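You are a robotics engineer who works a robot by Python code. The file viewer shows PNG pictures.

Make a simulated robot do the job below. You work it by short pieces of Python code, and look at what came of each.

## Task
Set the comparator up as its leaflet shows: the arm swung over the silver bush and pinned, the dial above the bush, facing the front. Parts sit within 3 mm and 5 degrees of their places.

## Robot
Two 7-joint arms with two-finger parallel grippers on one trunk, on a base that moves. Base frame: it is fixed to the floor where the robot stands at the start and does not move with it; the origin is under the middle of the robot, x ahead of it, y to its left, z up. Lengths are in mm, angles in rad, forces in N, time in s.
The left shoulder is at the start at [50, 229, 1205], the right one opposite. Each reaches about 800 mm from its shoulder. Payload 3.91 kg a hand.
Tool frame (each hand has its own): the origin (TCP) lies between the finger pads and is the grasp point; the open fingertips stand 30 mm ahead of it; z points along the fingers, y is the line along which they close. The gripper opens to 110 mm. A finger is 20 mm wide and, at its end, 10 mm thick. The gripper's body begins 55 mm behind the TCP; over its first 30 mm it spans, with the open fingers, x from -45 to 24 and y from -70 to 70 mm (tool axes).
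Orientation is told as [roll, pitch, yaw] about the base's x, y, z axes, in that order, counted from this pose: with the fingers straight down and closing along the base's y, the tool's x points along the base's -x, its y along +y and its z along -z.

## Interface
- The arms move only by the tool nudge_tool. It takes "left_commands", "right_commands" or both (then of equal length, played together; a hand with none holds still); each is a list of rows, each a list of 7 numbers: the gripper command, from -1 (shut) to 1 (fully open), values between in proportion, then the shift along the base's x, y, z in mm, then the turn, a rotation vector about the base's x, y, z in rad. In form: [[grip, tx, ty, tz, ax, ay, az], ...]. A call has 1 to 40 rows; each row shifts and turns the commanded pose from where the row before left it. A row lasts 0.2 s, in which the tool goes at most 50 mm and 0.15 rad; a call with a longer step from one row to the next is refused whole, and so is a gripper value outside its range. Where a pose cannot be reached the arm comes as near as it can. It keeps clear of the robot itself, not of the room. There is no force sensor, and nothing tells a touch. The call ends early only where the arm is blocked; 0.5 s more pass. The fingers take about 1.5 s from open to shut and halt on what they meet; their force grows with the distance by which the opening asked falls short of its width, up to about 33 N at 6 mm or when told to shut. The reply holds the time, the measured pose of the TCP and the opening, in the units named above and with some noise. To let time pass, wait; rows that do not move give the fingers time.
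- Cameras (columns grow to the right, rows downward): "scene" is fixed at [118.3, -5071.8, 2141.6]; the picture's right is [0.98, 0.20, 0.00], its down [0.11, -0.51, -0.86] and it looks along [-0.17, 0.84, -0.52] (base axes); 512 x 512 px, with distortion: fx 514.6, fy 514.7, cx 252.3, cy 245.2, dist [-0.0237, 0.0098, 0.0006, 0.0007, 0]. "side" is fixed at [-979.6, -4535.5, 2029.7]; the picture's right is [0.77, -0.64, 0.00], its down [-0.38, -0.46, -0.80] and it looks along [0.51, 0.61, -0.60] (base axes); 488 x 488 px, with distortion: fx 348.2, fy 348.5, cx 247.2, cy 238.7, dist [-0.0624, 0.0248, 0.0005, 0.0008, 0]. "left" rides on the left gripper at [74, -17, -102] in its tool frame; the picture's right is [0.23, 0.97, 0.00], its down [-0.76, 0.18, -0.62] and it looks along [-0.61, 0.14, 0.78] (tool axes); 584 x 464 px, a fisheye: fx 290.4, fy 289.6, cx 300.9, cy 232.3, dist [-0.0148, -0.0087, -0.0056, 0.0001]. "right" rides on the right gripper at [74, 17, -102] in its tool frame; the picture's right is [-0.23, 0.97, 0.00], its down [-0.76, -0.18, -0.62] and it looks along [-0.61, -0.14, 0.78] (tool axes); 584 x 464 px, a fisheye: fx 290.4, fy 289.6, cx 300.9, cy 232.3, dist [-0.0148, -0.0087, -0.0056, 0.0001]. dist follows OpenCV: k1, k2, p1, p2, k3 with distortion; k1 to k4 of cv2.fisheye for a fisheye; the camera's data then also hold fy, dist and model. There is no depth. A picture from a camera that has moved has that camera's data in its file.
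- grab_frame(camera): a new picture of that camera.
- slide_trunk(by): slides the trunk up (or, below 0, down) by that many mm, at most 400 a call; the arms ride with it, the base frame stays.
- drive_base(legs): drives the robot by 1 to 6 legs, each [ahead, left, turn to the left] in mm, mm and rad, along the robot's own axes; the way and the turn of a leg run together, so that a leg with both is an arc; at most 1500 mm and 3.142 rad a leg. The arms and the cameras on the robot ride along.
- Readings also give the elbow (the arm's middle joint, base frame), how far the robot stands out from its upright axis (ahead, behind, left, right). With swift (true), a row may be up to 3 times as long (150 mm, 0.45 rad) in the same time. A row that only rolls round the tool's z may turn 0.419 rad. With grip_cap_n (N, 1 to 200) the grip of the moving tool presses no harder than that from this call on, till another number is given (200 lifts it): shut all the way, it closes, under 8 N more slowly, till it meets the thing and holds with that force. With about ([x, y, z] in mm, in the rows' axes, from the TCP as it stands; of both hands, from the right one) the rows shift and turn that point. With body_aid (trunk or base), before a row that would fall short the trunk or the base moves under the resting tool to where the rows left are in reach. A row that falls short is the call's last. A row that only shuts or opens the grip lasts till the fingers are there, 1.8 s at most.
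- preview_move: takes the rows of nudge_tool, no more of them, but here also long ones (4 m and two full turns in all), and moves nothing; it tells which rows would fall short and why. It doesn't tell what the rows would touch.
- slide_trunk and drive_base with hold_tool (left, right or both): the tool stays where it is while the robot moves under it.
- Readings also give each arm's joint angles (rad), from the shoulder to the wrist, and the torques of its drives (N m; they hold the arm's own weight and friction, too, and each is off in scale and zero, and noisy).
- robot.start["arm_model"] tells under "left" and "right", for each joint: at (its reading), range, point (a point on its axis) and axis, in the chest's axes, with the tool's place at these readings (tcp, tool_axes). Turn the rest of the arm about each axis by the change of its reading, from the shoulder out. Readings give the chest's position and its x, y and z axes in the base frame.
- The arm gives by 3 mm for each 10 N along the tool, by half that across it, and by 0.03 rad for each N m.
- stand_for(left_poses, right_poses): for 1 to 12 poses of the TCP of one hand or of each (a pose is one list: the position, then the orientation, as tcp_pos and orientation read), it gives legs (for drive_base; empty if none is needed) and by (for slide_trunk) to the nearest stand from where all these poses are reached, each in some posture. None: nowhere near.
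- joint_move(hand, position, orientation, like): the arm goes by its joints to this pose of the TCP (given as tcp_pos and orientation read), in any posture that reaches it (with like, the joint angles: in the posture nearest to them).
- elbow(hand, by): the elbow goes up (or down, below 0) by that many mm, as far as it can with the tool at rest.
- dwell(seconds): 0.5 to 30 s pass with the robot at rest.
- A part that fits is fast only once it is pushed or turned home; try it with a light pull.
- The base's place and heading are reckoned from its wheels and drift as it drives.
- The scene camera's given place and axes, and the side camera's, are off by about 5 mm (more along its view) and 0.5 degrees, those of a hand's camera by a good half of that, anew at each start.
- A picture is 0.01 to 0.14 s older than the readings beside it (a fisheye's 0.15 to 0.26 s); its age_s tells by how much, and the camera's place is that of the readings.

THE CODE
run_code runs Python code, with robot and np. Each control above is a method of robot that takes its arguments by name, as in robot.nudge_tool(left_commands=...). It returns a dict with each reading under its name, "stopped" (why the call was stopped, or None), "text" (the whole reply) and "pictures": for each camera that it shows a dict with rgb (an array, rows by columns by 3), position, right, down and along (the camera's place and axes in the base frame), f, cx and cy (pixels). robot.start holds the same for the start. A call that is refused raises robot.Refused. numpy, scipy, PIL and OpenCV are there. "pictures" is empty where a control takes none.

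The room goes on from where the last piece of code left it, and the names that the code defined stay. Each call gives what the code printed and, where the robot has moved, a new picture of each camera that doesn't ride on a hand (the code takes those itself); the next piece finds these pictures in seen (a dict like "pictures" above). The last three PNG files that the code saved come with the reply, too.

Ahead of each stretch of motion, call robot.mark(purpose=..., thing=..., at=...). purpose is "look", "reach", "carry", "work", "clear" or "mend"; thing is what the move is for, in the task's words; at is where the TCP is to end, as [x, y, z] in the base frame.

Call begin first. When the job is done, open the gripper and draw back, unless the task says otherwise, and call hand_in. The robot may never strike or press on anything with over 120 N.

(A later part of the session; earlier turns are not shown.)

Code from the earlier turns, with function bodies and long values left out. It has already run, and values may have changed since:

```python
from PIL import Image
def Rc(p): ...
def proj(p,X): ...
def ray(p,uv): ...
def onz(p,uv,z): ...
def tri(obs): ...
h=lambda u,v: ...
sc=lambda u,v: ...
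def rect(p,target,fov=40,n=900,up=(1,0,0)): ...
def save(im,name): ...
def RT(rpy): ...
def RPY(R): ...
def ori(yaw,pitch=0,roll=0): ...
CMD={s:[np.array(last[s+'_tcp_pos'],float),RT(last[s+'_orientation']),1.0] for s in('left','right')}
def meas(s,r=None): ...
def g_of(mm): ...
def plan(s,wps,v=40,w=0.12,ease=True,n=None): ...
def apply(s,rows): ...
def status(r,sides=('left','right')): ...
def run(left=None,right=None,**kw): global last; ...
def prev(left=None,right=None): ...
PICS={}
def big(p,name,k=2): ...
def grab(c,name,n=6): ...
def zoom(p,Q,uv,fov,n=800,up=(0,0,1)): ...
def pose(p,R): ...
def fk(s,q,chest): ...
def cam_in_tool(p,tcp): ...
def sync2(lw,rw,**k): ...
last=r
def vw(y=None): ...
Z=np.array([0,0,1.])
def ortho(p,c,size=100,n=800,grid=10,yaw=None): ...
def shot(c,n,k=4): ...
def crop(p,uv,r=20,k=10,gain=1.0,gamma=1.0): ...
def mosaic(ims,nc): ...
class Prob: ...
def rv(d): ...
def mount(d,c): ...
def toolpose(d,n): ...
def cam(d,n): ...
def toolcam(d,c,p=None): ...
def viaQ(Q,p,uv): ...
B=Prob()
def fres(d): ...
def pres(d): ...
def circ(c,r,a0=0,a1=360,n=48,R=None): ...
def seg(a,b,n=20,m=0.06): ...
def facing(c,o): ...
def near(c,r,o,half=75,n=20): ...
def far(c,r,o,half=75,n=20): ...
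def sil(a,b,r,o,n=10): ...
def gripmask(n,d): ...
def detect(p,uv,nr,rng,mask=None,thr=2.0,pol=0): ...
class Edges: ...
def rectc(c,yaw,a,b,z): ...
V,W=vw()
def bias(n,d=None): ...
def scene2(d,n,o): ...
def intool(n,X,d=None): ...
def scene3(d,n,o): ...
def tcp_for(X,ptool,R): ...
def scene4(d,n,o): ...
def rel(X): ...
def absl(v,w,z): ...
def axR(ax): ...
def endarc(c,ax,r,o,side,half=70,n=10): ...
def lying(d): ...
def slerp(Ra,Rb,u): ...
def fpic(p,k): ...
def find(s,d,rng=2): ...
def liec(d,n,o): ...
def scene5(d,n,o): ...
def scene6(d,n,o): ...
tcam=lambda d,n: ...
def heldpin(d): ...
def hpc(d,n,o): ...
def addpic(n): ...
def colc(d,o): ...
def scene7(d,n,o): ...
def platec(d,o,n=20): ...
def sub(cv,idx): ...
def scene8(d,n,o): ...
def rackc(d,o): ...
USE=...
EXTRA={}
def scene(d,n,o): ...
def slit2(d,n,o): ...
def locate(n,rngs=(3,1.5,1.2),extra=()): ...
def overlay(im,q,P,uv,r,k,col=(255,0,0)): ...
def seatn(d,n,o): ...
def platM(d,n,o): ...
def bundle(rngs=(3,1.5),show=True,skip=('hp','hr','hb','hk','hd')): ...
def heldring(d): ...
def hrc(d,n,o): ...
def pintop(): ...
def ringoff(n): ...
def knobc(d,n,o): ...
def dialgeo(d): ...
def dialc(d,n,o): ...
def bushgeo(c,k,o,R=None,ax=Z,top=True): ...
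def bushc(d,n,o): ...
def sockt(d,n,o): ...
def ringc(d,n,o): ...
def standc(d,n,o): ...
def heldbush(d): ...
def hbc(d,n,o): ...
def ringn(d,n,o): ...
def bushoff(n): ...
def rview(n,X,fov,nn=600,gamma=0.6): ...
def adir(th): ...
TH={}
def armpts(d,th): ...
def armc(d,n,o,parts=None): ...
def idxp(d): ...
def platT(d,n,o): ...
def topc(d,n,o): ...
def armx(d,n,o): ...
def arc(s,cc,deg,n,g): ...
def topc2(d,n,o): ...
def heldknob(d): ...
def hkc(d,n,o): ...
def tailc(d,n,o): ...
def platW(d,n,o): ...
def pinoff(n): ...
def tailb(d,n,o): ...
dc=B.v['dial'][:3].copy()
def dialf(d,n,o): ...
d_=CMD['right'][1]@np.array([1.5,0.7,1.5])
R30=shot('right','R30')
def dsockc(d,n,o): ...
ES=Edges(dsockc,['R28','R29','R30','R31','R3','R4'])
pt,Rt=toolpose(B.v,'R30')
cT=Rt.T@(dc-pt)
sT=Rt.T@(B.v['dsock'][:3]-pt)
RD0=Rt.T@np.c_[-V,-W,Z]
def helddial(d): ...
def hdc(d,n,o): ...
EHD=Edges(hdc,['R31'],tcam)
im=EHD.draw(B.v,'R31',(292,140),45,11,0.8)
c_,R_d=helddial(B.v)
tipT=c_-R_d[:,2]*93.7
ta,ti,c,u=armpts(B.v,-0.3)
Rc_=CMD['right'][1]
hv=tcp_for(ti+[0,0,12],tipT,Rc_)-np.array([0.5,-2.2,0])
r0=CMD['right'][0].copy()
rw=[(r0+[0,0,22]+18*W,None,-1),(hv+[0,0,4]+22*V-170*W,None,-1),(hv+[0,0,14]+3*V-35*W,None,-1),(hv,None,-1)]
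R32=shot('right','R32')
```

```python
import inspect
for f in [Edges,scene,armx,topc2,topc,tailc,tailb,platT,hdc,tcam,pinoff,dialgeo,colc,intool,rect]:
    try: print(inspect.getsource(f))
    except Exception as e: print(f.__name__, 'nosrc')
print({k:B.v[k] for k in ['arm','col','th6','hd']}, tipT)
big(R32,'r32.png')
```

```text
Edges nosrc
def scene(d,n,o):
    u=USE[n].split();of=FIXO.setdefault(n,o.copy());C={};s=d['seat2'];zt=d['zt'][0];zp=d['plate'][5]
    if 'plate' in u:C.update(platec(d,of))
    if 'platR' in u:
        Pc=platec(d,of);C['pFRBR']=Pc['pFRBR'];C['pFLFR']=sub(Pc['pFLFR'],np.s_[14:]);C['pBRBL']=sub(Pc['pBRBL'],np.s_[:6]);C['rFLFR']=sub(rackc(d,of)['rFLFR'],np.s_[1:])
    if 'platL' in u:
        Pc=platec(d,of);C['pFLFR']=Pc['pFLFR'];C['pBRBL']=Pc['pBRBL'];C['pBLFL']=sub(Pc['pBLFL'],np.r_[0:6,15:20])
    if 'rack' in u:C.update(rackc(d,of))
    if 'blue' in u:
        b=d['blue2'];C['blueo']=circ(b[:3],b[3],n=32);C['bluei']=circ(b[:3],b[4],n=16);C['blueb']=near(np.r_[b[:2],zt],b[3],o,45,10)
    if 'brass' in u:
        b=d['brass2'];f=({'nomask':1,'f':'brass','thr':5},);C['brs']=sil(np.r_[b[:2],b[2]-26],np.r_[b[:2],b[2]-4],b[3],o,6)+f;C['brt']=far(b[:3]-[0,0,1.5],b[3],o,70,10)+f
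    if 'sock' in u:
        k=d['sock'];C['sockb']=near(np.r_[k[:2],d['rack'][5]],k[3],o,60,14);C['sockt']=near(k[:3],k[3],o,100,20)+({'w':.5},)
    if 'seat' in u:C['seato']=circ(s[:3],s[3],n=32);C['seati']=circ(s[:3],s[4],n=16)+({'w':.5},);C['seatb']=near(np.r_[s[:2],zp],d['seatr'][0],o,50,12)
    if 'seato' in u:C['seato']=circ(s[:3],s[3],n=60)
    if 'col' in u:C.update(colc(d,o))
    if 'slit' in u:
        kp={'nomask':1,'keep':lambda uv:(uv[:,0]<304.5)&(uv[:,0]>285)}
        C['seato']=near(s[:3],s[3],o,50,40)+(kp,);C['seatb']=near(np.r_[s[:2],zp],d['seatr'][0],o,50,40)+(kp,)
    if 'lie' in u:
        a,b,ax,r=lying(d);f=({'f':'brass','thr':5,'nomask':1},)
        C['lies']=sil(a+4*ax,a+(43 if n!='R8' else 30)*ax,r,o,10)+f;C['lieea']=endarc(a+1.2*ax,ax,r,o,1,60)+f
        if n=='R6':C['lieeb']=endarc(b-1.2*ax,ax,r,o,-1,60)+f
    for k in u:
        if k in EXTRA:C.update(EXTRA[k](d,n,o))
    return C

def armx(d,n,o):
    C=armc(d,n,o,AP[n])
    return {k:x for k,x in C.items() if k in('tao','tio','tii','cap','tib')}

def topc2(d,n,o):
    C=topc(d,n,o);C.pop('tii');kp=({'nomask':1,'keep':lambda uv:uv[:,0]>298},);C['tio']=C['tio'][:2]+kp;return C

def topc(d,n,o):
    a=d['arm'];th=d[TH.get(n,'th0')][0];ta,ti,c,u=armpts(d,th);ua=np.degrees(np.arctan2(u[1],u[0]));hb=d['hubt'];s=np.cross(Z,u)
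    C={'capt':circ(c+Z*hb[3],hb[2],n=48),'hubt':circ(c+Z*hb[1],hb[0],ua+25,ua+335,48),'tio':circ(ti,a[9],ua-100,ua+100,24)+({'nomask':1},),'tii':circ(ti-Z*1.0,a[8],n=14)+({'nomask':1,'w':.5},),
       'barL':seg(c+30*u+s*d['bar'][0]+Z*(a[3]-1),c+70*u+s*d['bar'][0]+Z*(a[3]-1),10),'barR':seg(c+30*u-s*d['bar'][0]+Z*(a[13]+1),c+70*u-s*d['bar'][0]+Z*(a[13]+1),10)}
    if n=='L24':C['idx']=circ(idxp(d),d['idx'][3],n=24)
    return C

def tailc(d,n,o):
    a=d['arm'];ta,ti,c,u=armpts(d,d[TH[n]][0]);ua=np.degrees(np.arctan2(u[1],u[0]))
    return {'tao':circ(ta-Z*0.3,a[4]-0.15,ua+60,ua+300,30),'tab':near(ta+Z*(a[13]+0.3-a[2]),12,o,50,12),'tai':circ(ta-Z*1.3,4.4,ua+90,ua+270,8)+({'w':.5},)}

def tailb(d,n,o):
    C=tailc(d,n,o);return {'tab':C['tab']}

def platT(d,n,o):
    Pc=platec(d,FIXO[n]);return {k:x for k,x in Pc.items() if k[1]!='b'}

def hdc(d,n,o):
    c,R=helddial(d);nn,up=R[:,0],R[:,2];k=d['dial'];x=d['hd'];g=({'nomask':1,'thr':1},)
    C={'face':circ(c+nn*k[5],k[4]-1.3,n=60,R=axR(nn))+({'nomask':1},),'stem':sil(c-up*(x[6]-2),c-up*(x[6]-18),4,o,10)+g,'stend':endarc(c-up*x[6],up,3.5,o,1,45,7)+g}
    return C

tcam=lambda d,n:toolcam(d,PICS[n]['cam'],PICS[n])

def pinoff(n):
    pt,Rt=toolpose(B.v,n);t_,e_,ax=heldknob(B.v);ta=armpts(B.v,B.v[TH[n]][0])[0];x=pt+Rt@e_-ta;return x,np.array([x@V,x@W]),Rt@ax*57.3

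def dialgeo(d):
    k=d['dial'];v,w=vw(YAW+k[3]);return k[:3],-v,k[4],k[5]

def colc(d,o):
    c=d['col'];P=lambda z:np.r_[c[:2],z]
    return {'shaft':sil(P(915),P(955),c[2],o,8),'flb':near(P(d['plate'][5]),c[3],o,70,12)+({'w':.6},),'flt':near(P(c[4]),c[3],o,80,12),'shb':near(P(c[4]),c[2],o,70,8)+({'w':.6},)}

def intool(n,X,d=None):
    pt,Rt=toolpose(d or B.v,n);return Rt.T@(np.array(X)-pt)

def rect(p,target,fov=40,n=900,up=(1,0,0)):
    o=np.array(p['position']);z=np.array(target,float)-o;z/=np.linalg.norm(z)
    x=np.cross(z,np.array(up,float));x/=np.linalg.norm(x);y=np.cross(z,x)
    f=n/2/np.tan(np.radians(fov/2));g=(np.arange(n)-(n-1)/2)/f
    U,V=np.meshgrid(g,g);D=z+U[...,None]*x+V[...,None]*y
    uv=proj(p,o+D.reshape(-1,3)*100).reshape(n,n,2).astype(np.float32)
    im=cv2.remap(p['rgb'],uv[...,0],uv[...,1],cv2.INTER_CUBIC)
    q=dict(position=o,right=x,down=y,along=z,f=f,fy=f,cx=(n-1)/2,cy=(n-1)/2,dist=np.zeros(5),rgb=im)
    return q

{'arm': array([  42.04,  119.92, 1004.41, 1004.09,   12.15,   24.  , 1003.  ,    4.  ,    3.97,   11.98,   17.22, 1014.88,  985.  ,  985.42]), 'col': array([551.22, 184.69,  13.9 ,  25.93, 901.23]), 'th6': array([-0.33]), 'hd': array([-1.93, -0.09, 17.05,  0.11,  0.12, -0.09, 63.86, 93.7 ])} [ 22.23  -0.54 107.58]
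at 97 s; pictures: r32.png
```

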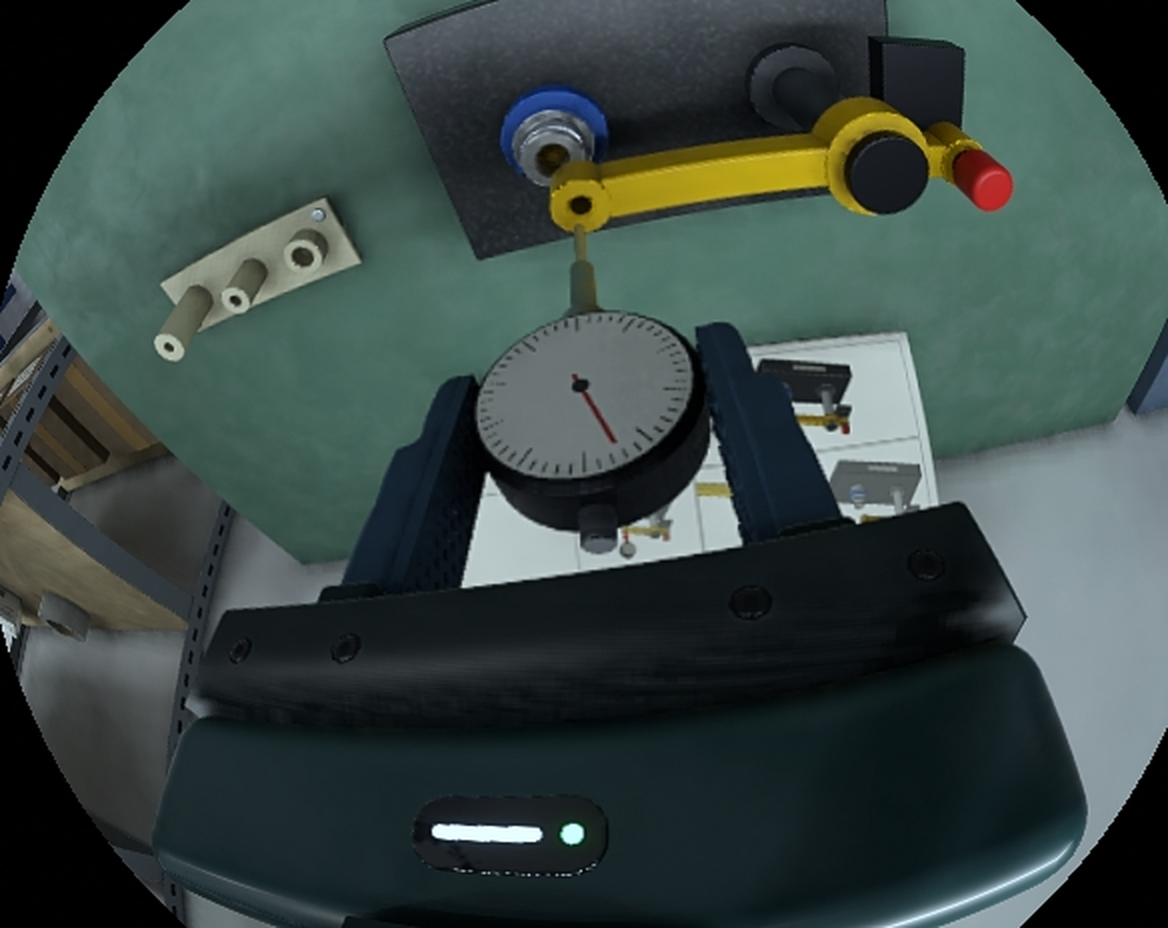

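```python
def tipc(d,n,o):
    a=d['arm'];th=d[TH[n]][0];ta,ti,c,u=armpts(d,th);ua=np.degrees(np.arctan2(u[1],u[0]));hb=d['hubt']
    nm={'nomask':1}
    C={'capt':near(c+Z*hb[3],hb[2],o,180,40)+(nm,),'tio':circ(ti,a[9],ua-130,ua+130,40)+(nm,),'tii':circ(ti-Z*1.2,4.3,n=16)+({'nomask':1,'w':.5},)}
    return C
EXTRA['tipc']=tipc
B.add('th7',[-0.3],[0.3]);TH['R32']='th7'
USE['R32']='platT rack col tipc'
E32=locate('R32',(3,1.5,1.2),['th7'])
def dialoff(n):
    pt,Rt=toolpose(B.v,n);c_,R_d=helddial(B.v);ti=armpts(B.v,B.v[TH[n]][0])[1]
    out={}
    for nm,l in (('tip',93.7),('stem',63.9),('collar',37.6),('centre',0)):
        x=pt+Rt@(c_-R_d[:,2]*l)-ti;out[nm]=np.array([x@V,x@W,x[2]])
    nn=Rt@R_d[:,0];up=Rt@R_d[:,2]
    print(n,out,'up lean v,w deg',np.degrees([up@V,up@W]),'face yaw vs -V',np.degrees(np.arctan2(-nn@W,-nn@V)),'th',B.v[TH[n]])
    return out
dialoff('R32')
print(rel(armpts(B.v,B.v['th7'][0])[1]))
```

```text
R32 rFLFR:10/-0.13/0.13 rFRBR:6/+0.00/0.01 rBRBL:10/+0.05/0.09 rBLFL:10/-0.23/0.23 shaft:8/+0.00/0.07 flb:9/+0.21/0.21 flt:12/+0.11/0.24 shb:8/+0.20/0.20 pFRBR:20/-0.02/0.13 pBRBL:16/+0.07/0.09 pBLFL:4/-0.53/0.53 capt:36/+0.08/0.12 tio:39/+0.17/0.23 tii:16/+0.22/0.24
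R32 e [-0.64 -0.96  1.29 -0.09 -0.01  0.07] +- [0.18 0.14 0.11 0.04 0.04 0.04] bias (array([ 2.51, -2.78, -0.34]), array([-0.11, -0.01,  0.06]))
R32 {'tip': array([ 1.38, -1.54, 11.66]), 'stem': array([ 1.36, -1.34, 41.46]), 'collar': array([ 1.35, -1.16, 67.76]), 'centre': array([  1.33,  -0.91, 105.36])} up lean v,w deg [-0.03  0.38] face yaw vs -V -0.13977739064614517 th [-0.22]
[  -0.29   12.04 1004.09]
at 97 s; pictures: none, as the robot has not moved
```

```python
def showd(n,uv=(290,125),r=45,k=10,name='ov.png'):
    p=PICS[n];im=crop(p,uv,r,k,1.3,0.8);im0=im.copy()
    q=cam(B.v,n);pt,Rt=toolpose(B.v,n);c_,R_d=helddial(B.v);ti=armpts(B.v,B.v[TH[n]][0])[1]
    up=Rt@R_d[:,2];c=pt+Rt@c_;o=np.array(q['position'])
    overlay(im,q,circ(ti,12,n=40)[0],uv,r,k);overlay(im,q,circ(ti,5.5,n=20)[0],uv,r,k);
    overlay(im,q,sil(c-up*40,c-up*63.9,4,o,10)[0],uv,r,k,(0,255,255));overlay(im,q,sil(c-up*64,c-up*92,2,o,10)[0],uv,r,k,(0,255,255));overlay(im,q,np.array([c-up*93.7]),uv,r,k,(0,0,255))
    Image.fromarray(np.hstack([im0,im])).save(name)
showd('R32')
```

```text
at 97 s; pictures: ov.png
```

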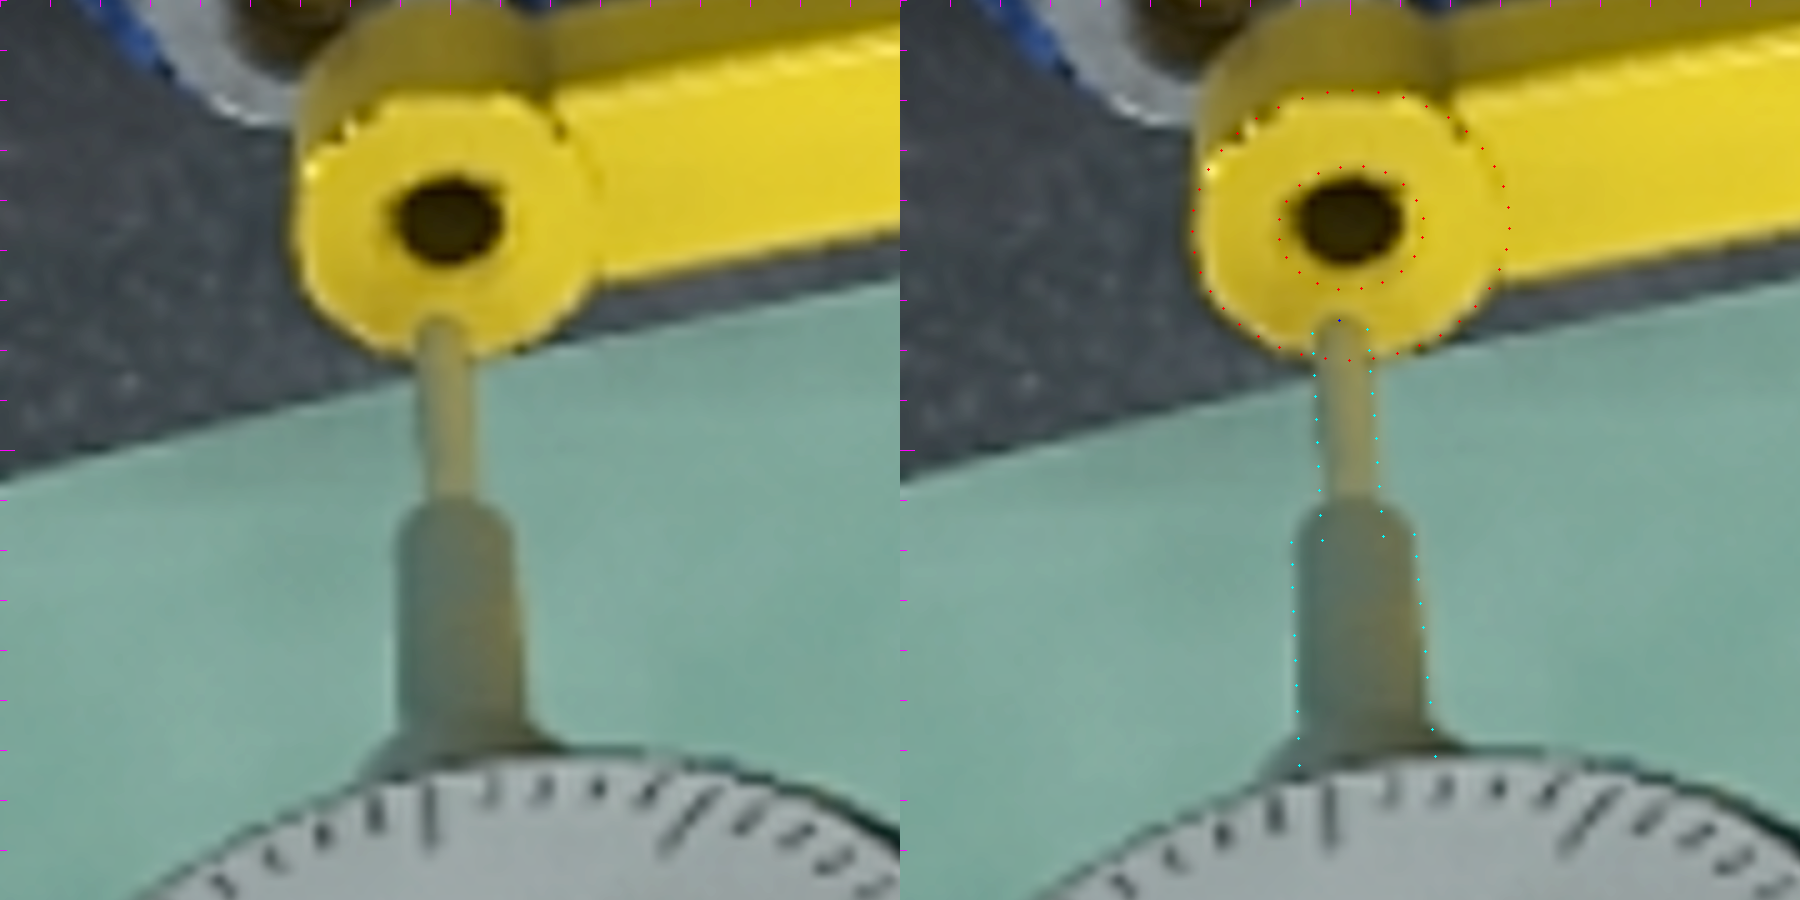

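```python
p0=CMD['right'][0].copy();cor=(-1.36*V+1.36*W)*0.7
robot.mark(purpose='carry',thing='dial',at=[float(x) for x in p0+cor-Z*67.8])
rows=plan('right',[(p0+cor-Z*6,None,-1),(p0+cor-Z*38,None,-1)],v=6)
print(len(rows))
run(right=rows)
R33=shot('right','R33');addpic('R33')
B.add('th8',[-0.25],[0.3]);TH['R33']='th8';USE['R33']='platT rack col tipc'
big(R33,'r33.png')
```

```text
9
t 99.5 stopped None
right pos [ 590.4   73.1 1087.1] rpy [  0.06 -15.13  23.66] open 56.9 | err [-0.24 -2.01 -0.65] [ 0.1  -0.09  0.18]
   q [1.64, 0.78, -1.39, 2.24, -1.66, 1.68, -1.71] tq [8.33, -0.3, 7.11, -0.9, -0.37, -0.13, 0.0] elbow [616.9, -236.3, 1221.3]
R33 cam in tool [  74.61   16.86 -102.51] in cmd [  76.05   14.72 -102.  ]
at 99 s; pictures: scene, side, r33.png
```

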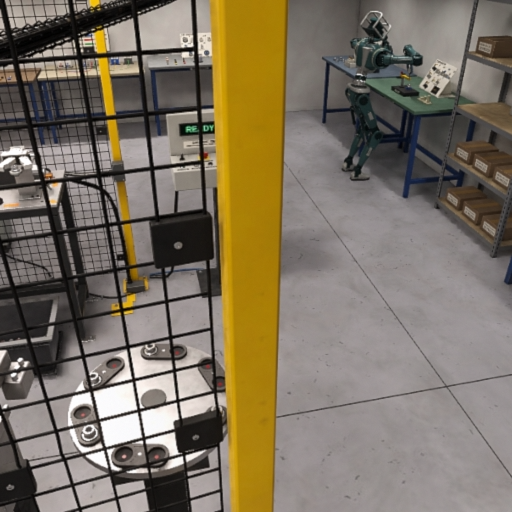

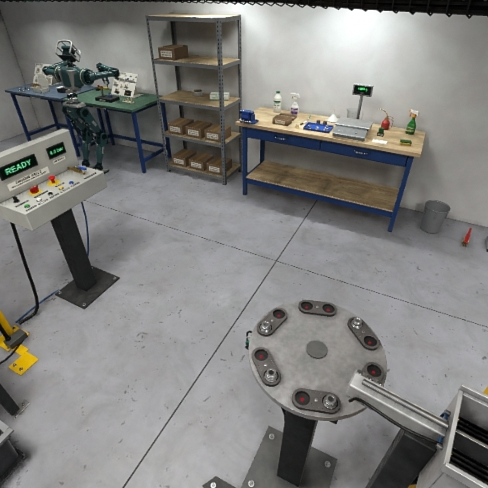

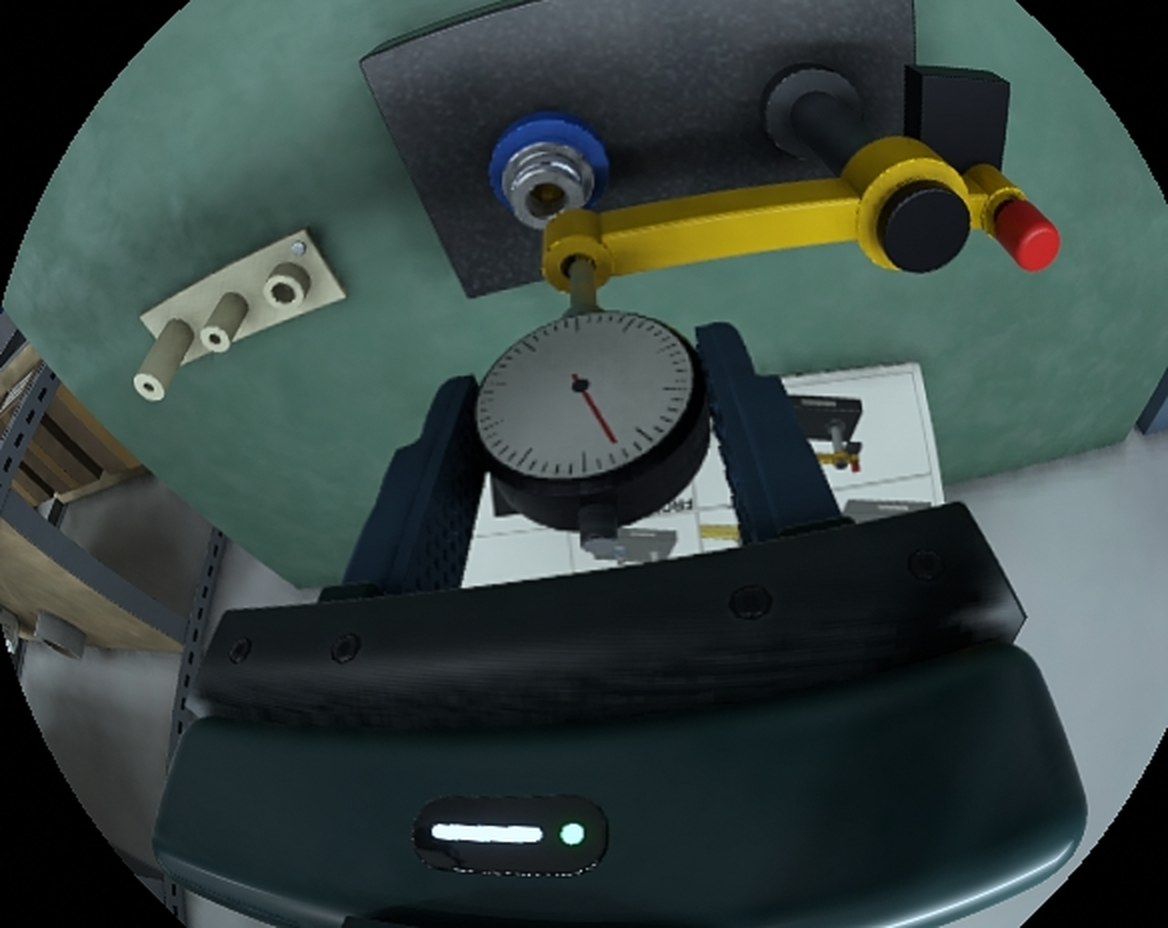

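```python
def tipc2(d,n,o):
    a=d['arm'];th=d[TH[n]][0];ta,ti,c,u=armpts(d,th);ua=np.degrees(np.arctan2(u[1],u[0]));hb=d['hubt']
    nm={'nomask':1,'keep':lambda uv:~((uv[:,0]>281)&(uv[:,0]<302)&(uv[:,1]>128))}
    return {'capt':near(c+Z*hb[3],hb[2],o,180,40)+({'nomask':1},),'tio':circ(ti,a[9],ua-130,ua+130,40)+(nm,)}
EXTRA['tipc2']=tipc2;USE['R33']='platT rack col tipc2'
E33=locate('R33',(3,1.5,1.2),['th8']);dialoff('R33');showd('R33',(290,135),30,15)
```

```text
R33 rFLFR:10/-0.17/0.17 rFRBR:8/-0.23/0.28 rBRBL:9/+0.09/0.10 rBLFL:10/-0.19/0.19 shaft:8/-0.03/0.10 flb:10/+0.22/0.24 flt:12/-0.01/0.43 shb:8/+0.36/0.36 pFRBR:19/+0.07/0.16 pBRBL:4/+0.17/0.17 pBLFL:7/-0.42/0.42 capt:37/+0.13/0.17 tio:27/+0.04/0.16
R33 e [ 0.95  0.91  0.63 -0.19  0.11  0.01] +- [0.16 0.12 0.09 0.04 0.05 0.04] bias (array([ 0.23, -1.82,  0.37]), array([-0.09, -0.03,  0.02]))
R33 {'tip': array([ -1.09,   1.23, -25.63]), 'stem': array([-1.11,  1.42,  4.17]), 'collar': array([-1.13,  1.59, 30.47]), 'centre': array([-1.17,  1.83, 68.07])} up lean v,w deg [-0.05  0.37] face yaw vs -V -0.1885127721625695 th [-0.29]
at 99 s; pictures: ov.png
```

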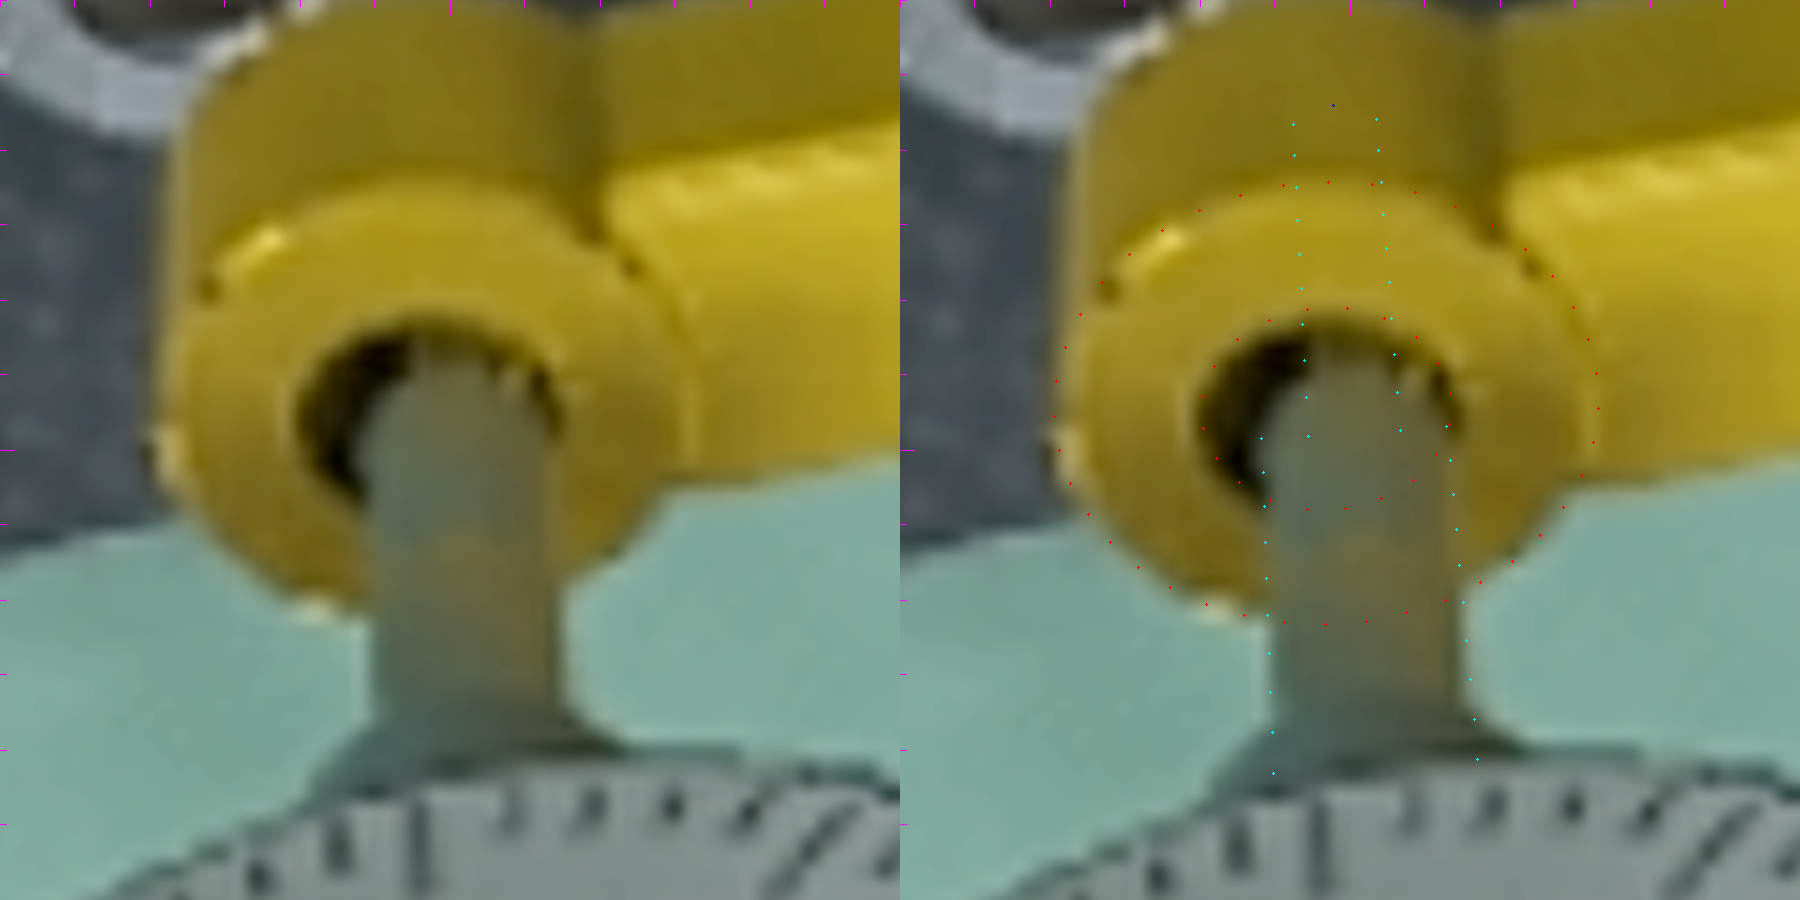

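```python
p0=CMD['right'][0].copy();cor=(1.11*V-1.42*W)*0.5
robot.mark(purpose='carry',thing='dial',at=[float(x) for x in p0+cor-Z*30.5])
run(right=plan('right',[(p0+cor-Z*3.2,None,-1)],n=2))
R34=shot('right','R34');addpic('R34')
B.add('th9',[-0.25],[0.3]);TH['R34']='th9';USE['R34']='platT rack col tipc2'
E34=locate('R34',(3,1.5,1.2),['th9']);dialoff('R34');showd('R34',(290,135),30,15)
```

```text
t 100.3 stopped None
right pos [ 594.    73.  1083.4] rpy [  0.   -15.07  23.38] open 56.9 | err [ 2.56 -1.68 -1.15] [ 0.03 -0.06 -0.12]
   q [1.63, 0.78, -1.4, 2.24, -1.67, 1.68, -1.72] tq [8.4, -0.04, 7.25, -0.5, -0.37, -0.13, 0.0] elbow [614.9, -234.7, 1224.3]
R34 cam in tool [  73.53   17.58 -102.44] in cmd [  72.3    15.23 -100.79]
R34 rFLFR:10/-0.20/0.20 rFRBR:8/-0.20/0.21 rBRBL:9/+0.09/0.10 rBLFL:10/-0.24/0.24 shaft:8/-0.05/0.09 flb:9/+0.17/0.17 flt:12/-0.01/0.25 shb:7/+0.34/0.34 pFRBR:19/+0.11/0.15 pBRBL:5/+0.13/0.20 pBLFL:7/-0.25/0.41 capt:37/+0.14/0.18 tio:27/-0.01/0.12
R34 e [-1.88 -0.53  0.05 -0.18  0.09  0.02] +- [0.15 0.12 0.09 0.04 0.05 0.04] bias (array([ 0.69, -1.31, -0.58]), array([-0.13,  0.05,  0.02]))
R34 {'tip': array([ -0.13,   0.79, -29.79]), 'stem': array([-0.11,  0.99,  0.01]), 'collar': array([-0.09,  1.16, 26.31]), 'centre': array([-0.07,  1.4 , 63.91])} up lean v,w deg [0.04 0.37] face yaw vs -V -0.18960474131605687 th [-0.26]
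at 100 s; pictures: scene, side, ov.png
```

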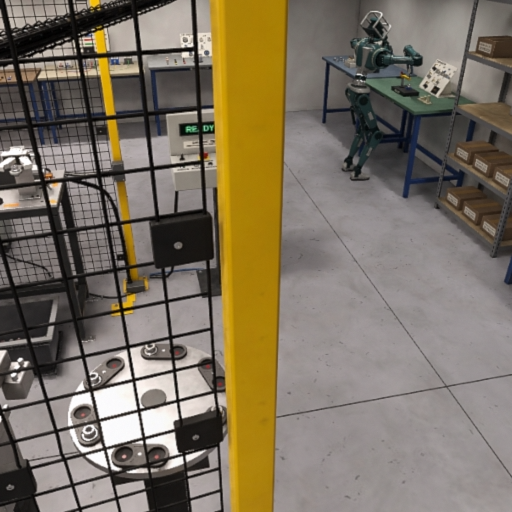

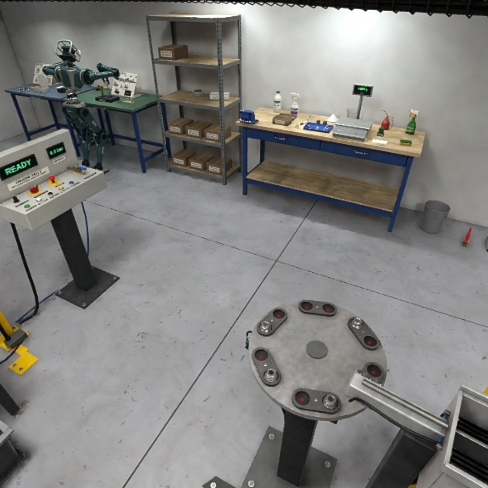

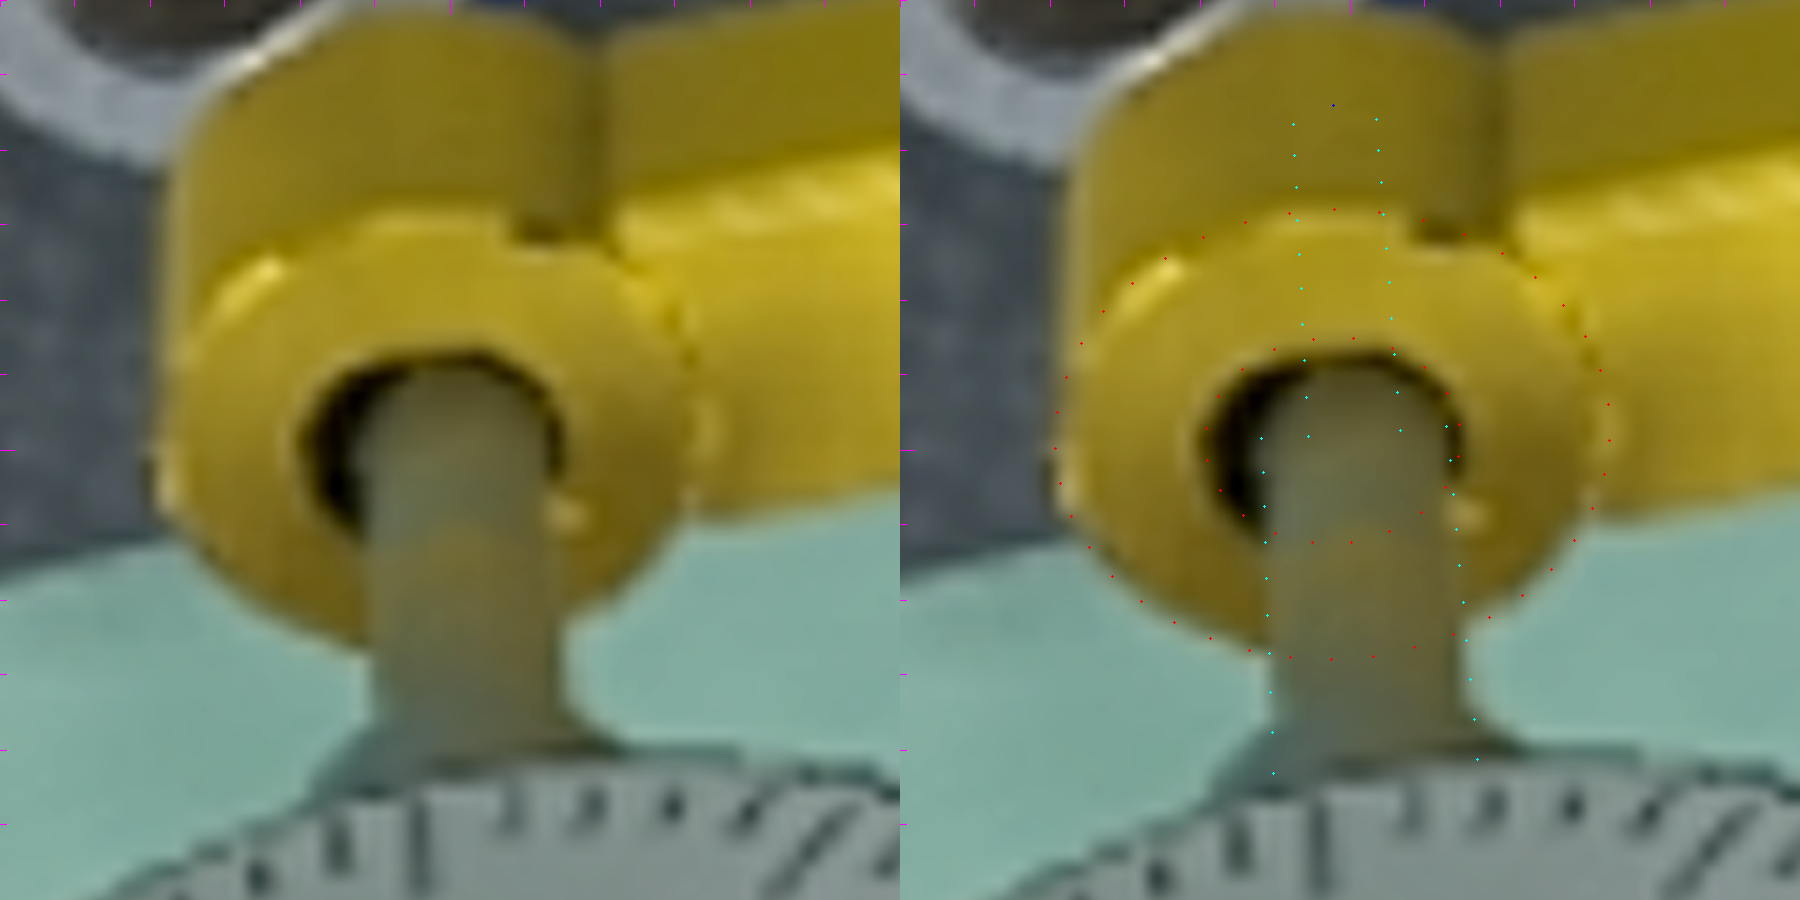

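```python
p0=CMD['right'][0].copy();cor=-0.75*W
robot.mark(purpose='work',thing='dial',at=[float(x) for x in p0+cor-Z*26.3])
run(right=plan('right',[(p0+cor-Z*1.2,None,-1)],n=1)+[[-1,0,0,-2,0,0,0]]+[[-1,0,0,-3,0,0,0]]*5)
R35=shot('right','R35');addpic('R35')
B.add('th10',[-0.25],[0.3]);TH['R35']='th10';USE['R35']='platT rack col tipc2'
E35=locate('R35',(3,1.5,1.2),['th10']);dialoff('R35');showd('R35',(290,145),30,15);big(R35,'r35.png')
```

```text
t 102.2 stopped None
right pos [ 592.4   72.3 1065.1] rpy [  0.   -14.95  23.61] open 56.9 | err [ 0.66 -1.7  -1.25] [-0.02  0.04  0.11]
   q [1.59, 0.78, -1.43, 2.26, -1.73, 1.65, -1.71] tq [9.44, -0.34, 7.44, -0.44, -0.21, -0.2, -0.01] elbow [612.8, -236.2, 1216.2]
R35 cam in tool [  73.52   17.34 -103.06] in cmd [  73.86   15.34 -101.93]
R35 rFLFR:10/-0.10/0.12 rFRBR:6/+0.07/0.08 rBRBL:8/+0.03/0.07 rBLFL:10/-0.33/0.33 shaft:12/+0.01/0.12 flb:9/+0.11/0.11 flt:12/-0.04/0.19 shb:8/+0.30/0.30 pFRBR:20/+0.14/0.23 pBRBL:5/+0.17/0.20 pBLFL:12/-0.02/0.51 capt:37/+0.06/0.11 tio:15/+0.08/0.39
R35 e [-0.59 -0.92 -0.81 -0.07 -0.02 -0.03] +- [0.14 0.11 0.08 0.04 0.05 0.04] bias (array([ 0.18, -2.11, -0.79]), array([-0.04, -0.03,  0.1 ]))
R35 {'tip': array([  0.23,  -0.4 , -48.19]), 'stem': array([  0.19,  -0.23, -18.39]), 'collar': array([ 0.15, -0.08,  7.91]), 'centre': array([ 0.1 ,  0.14, 45.51])} up lean v,w deg [-0.08  0.33] face yaw vs -V -0.10489437907328271 th [-0.71]
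at 102 s; pictures: scene, side, ov.png, r35.png
```

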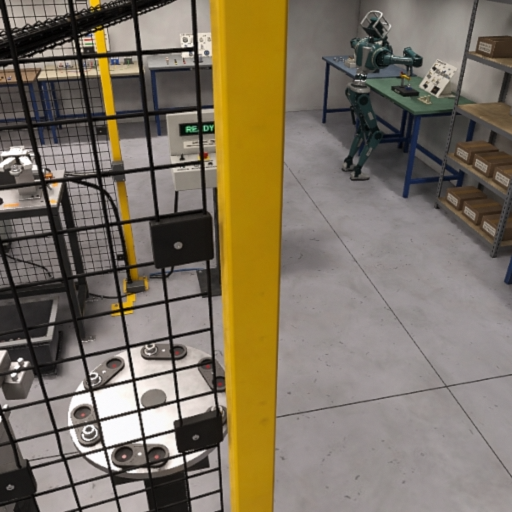

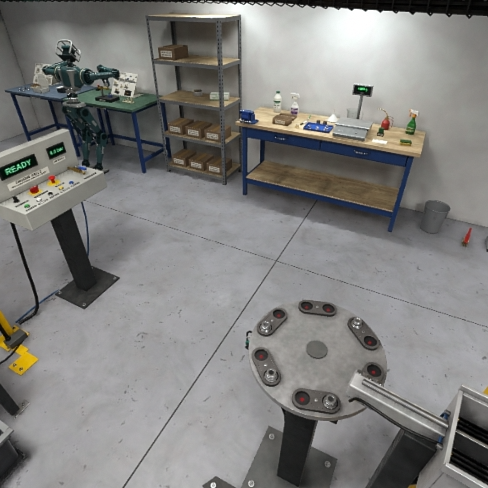

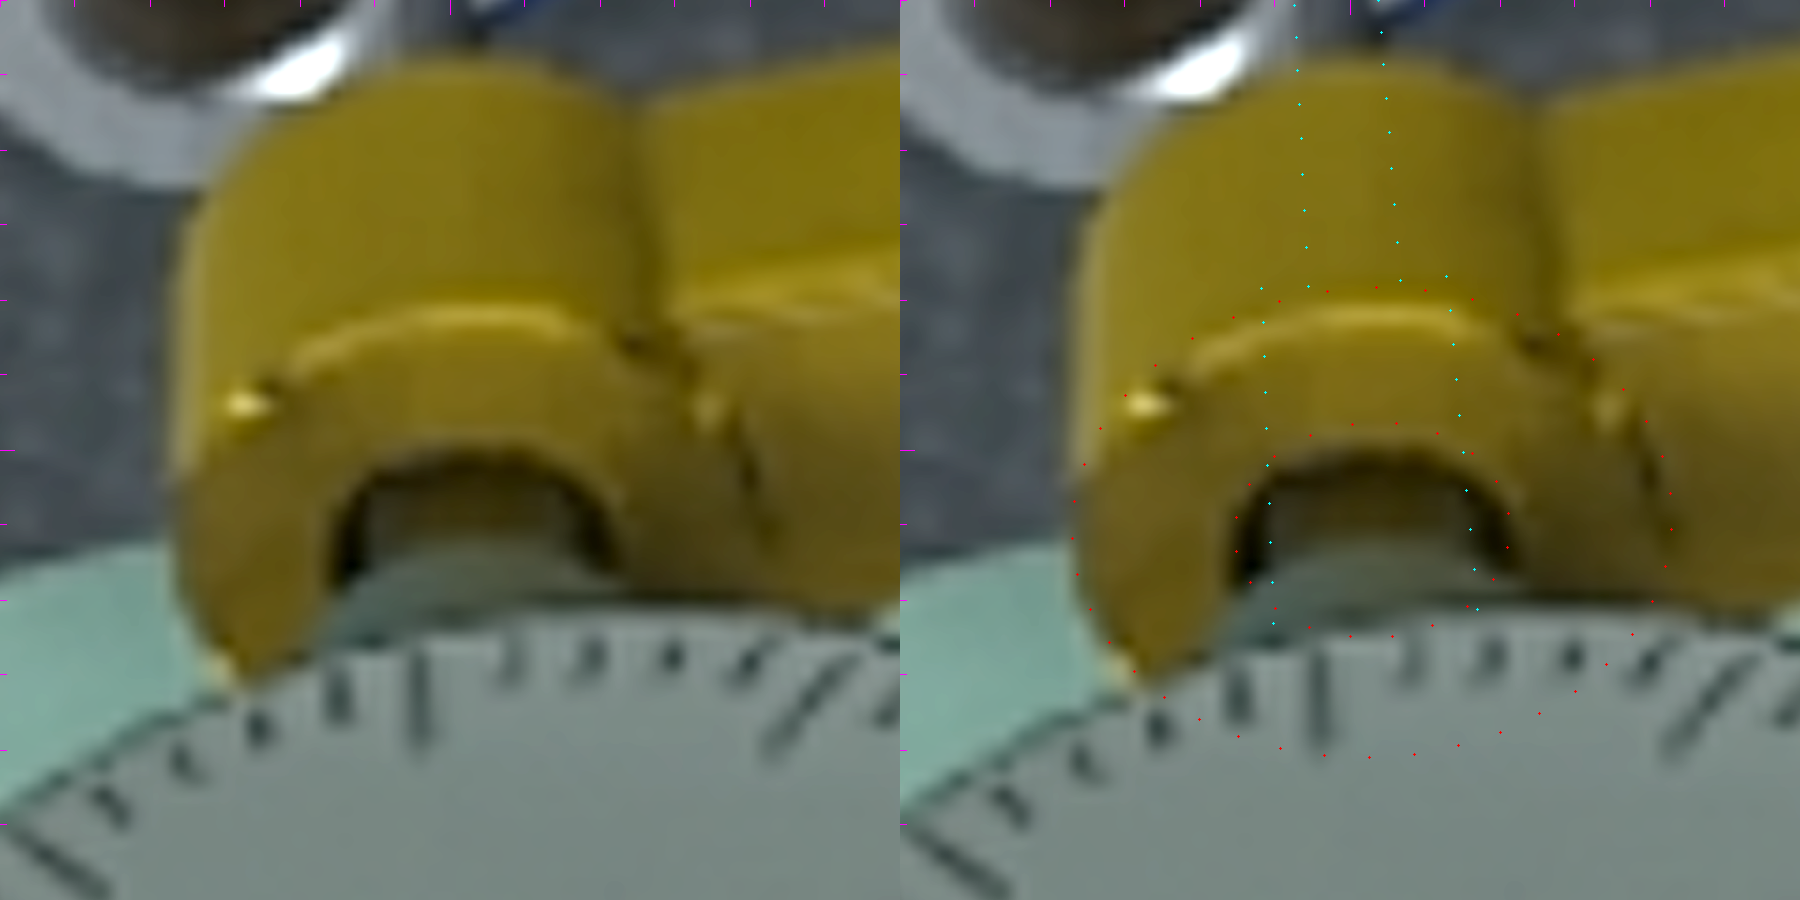

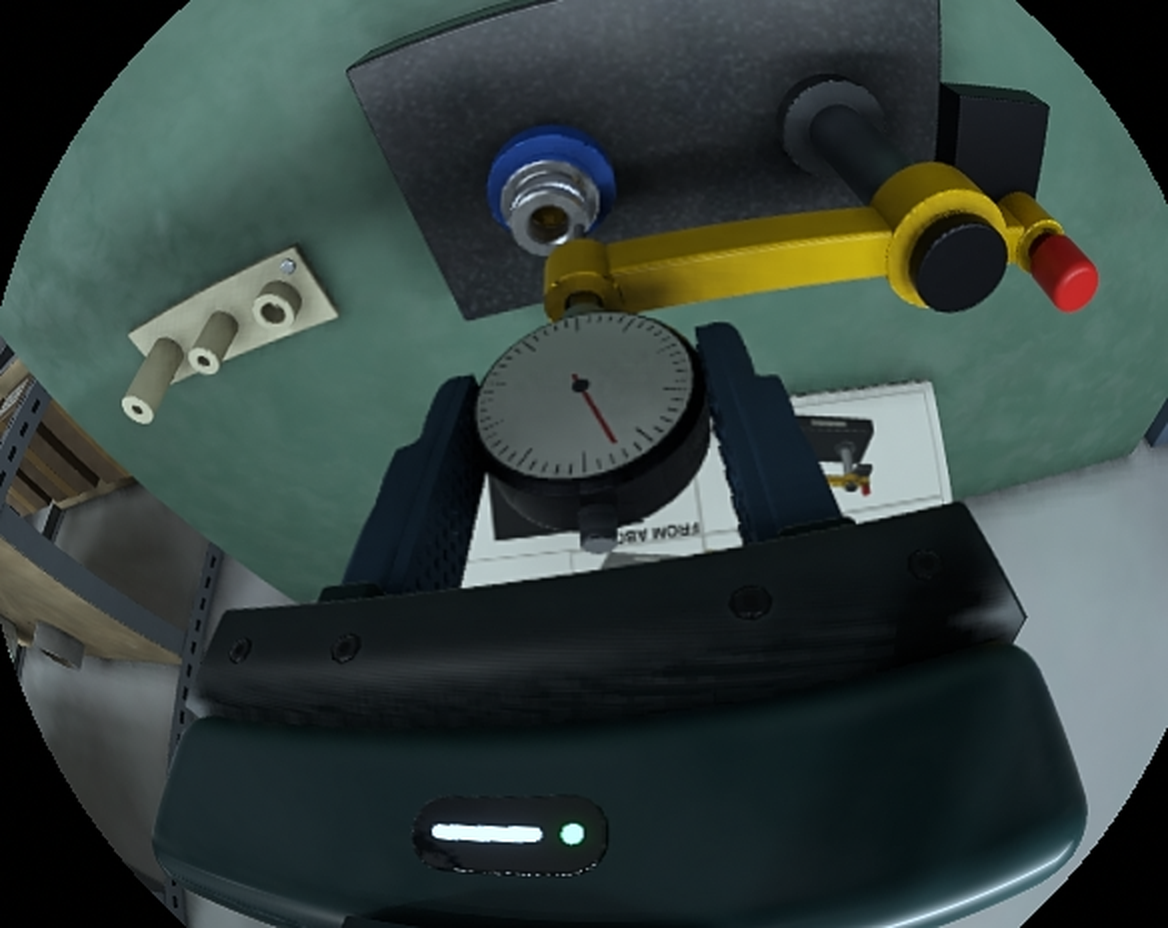

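```python
p0=CMD['right'][0].copy()
robot.mark(purpose='work',thing='dial',at=[float(x) for x in p0-Z*8.7])
run(right=[[-1,0,0,-2.5,0,0,0]]*3+[[-1,0,0,-2,0,0,0]]*3+[[-1,0,0,-1.5,0,0,0]])
R36=shot('right','R36');addpic('R36')
def capc(d,n,o):
    hb=d['hubt'];c=np.r_[d['col'][:2],0]
    return {'capt':near(c+Z*hb[3],hb[2],o,180,40)+({'nomask':1},)}
EXTRA['capc']=capc
TH['R36']='th9';USE['R36']='platT rack col capc'
B.v['eR36'][:3]=CMD['right'][0]+np.array([0.2,-2.1,5.5])-toolpose(B.v,'R36')[0]
E36=locate('R36',(4,2,1.2));dialoff('R36');showd('R36',(290,145),30,15);big(R36,'r36.png')
```

```text
t 103.9 stopped None
right pos [ 592.5   73.4 1056.9] rpy [ -0.17 -15.47  23.61] open 56.9 | err [ 0.76 -0.6   5.55] [ 0.04 -0.5   0.06]
   q [1.57, 0.79, -1.44, 2.26, -1.76, 1.64, -1.71] tq [5.04, -2.05, 2.28, 0.65, 0.39, -0.48, 0.1] elbow [614.7, -240.4, 1209.7]
R36 cam in tool [  73.05   15.96 -102.23] in cmd [  72.03   15.24 -106.83]
R36 rFLFR:10/-0.10/0.10 rFRBR:6/-0.02/0.03 rBRBL:8/+0.06/0.09 rBLFL:10/-0.30/0.30 shaft:10/-0.10/0.11 flb:9/+0.02/0.13 flt:12/-0.11/0.15 shb:8/+0.19/0.19 pFRBR:20/+0.07/0.18 pBRBL:9/-0.09/0.16 pBLFL:7/-0.46/0.46 capt:36/+0.12/0.13
R36 e [-0.82 -0.64  0.03 -0.07  0.04 -0.03] +- [0.13 0.17 0.08 0.05 0.04 0.04] bias (array([ 1.15, -1.9 ,  6.05]), array([-0.01, -0.44, -0.01]))
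R36 {'tip': array([  1.01,  -0.85, -56.3 ]), 'stem': array([  0.77,  -0.61, -26.5 ]), 'collar': array([ 0.55, -0.4 , -0.2 ]), 'centre': array([ 0.25, -0.1 , 37.39])} up lean v,w deg [-0.46  0.46] face yaw vs -V -0.2185330541645584 th [-0.26]
at 104 s; pictures: scene, side, ov.png, r36.png
```

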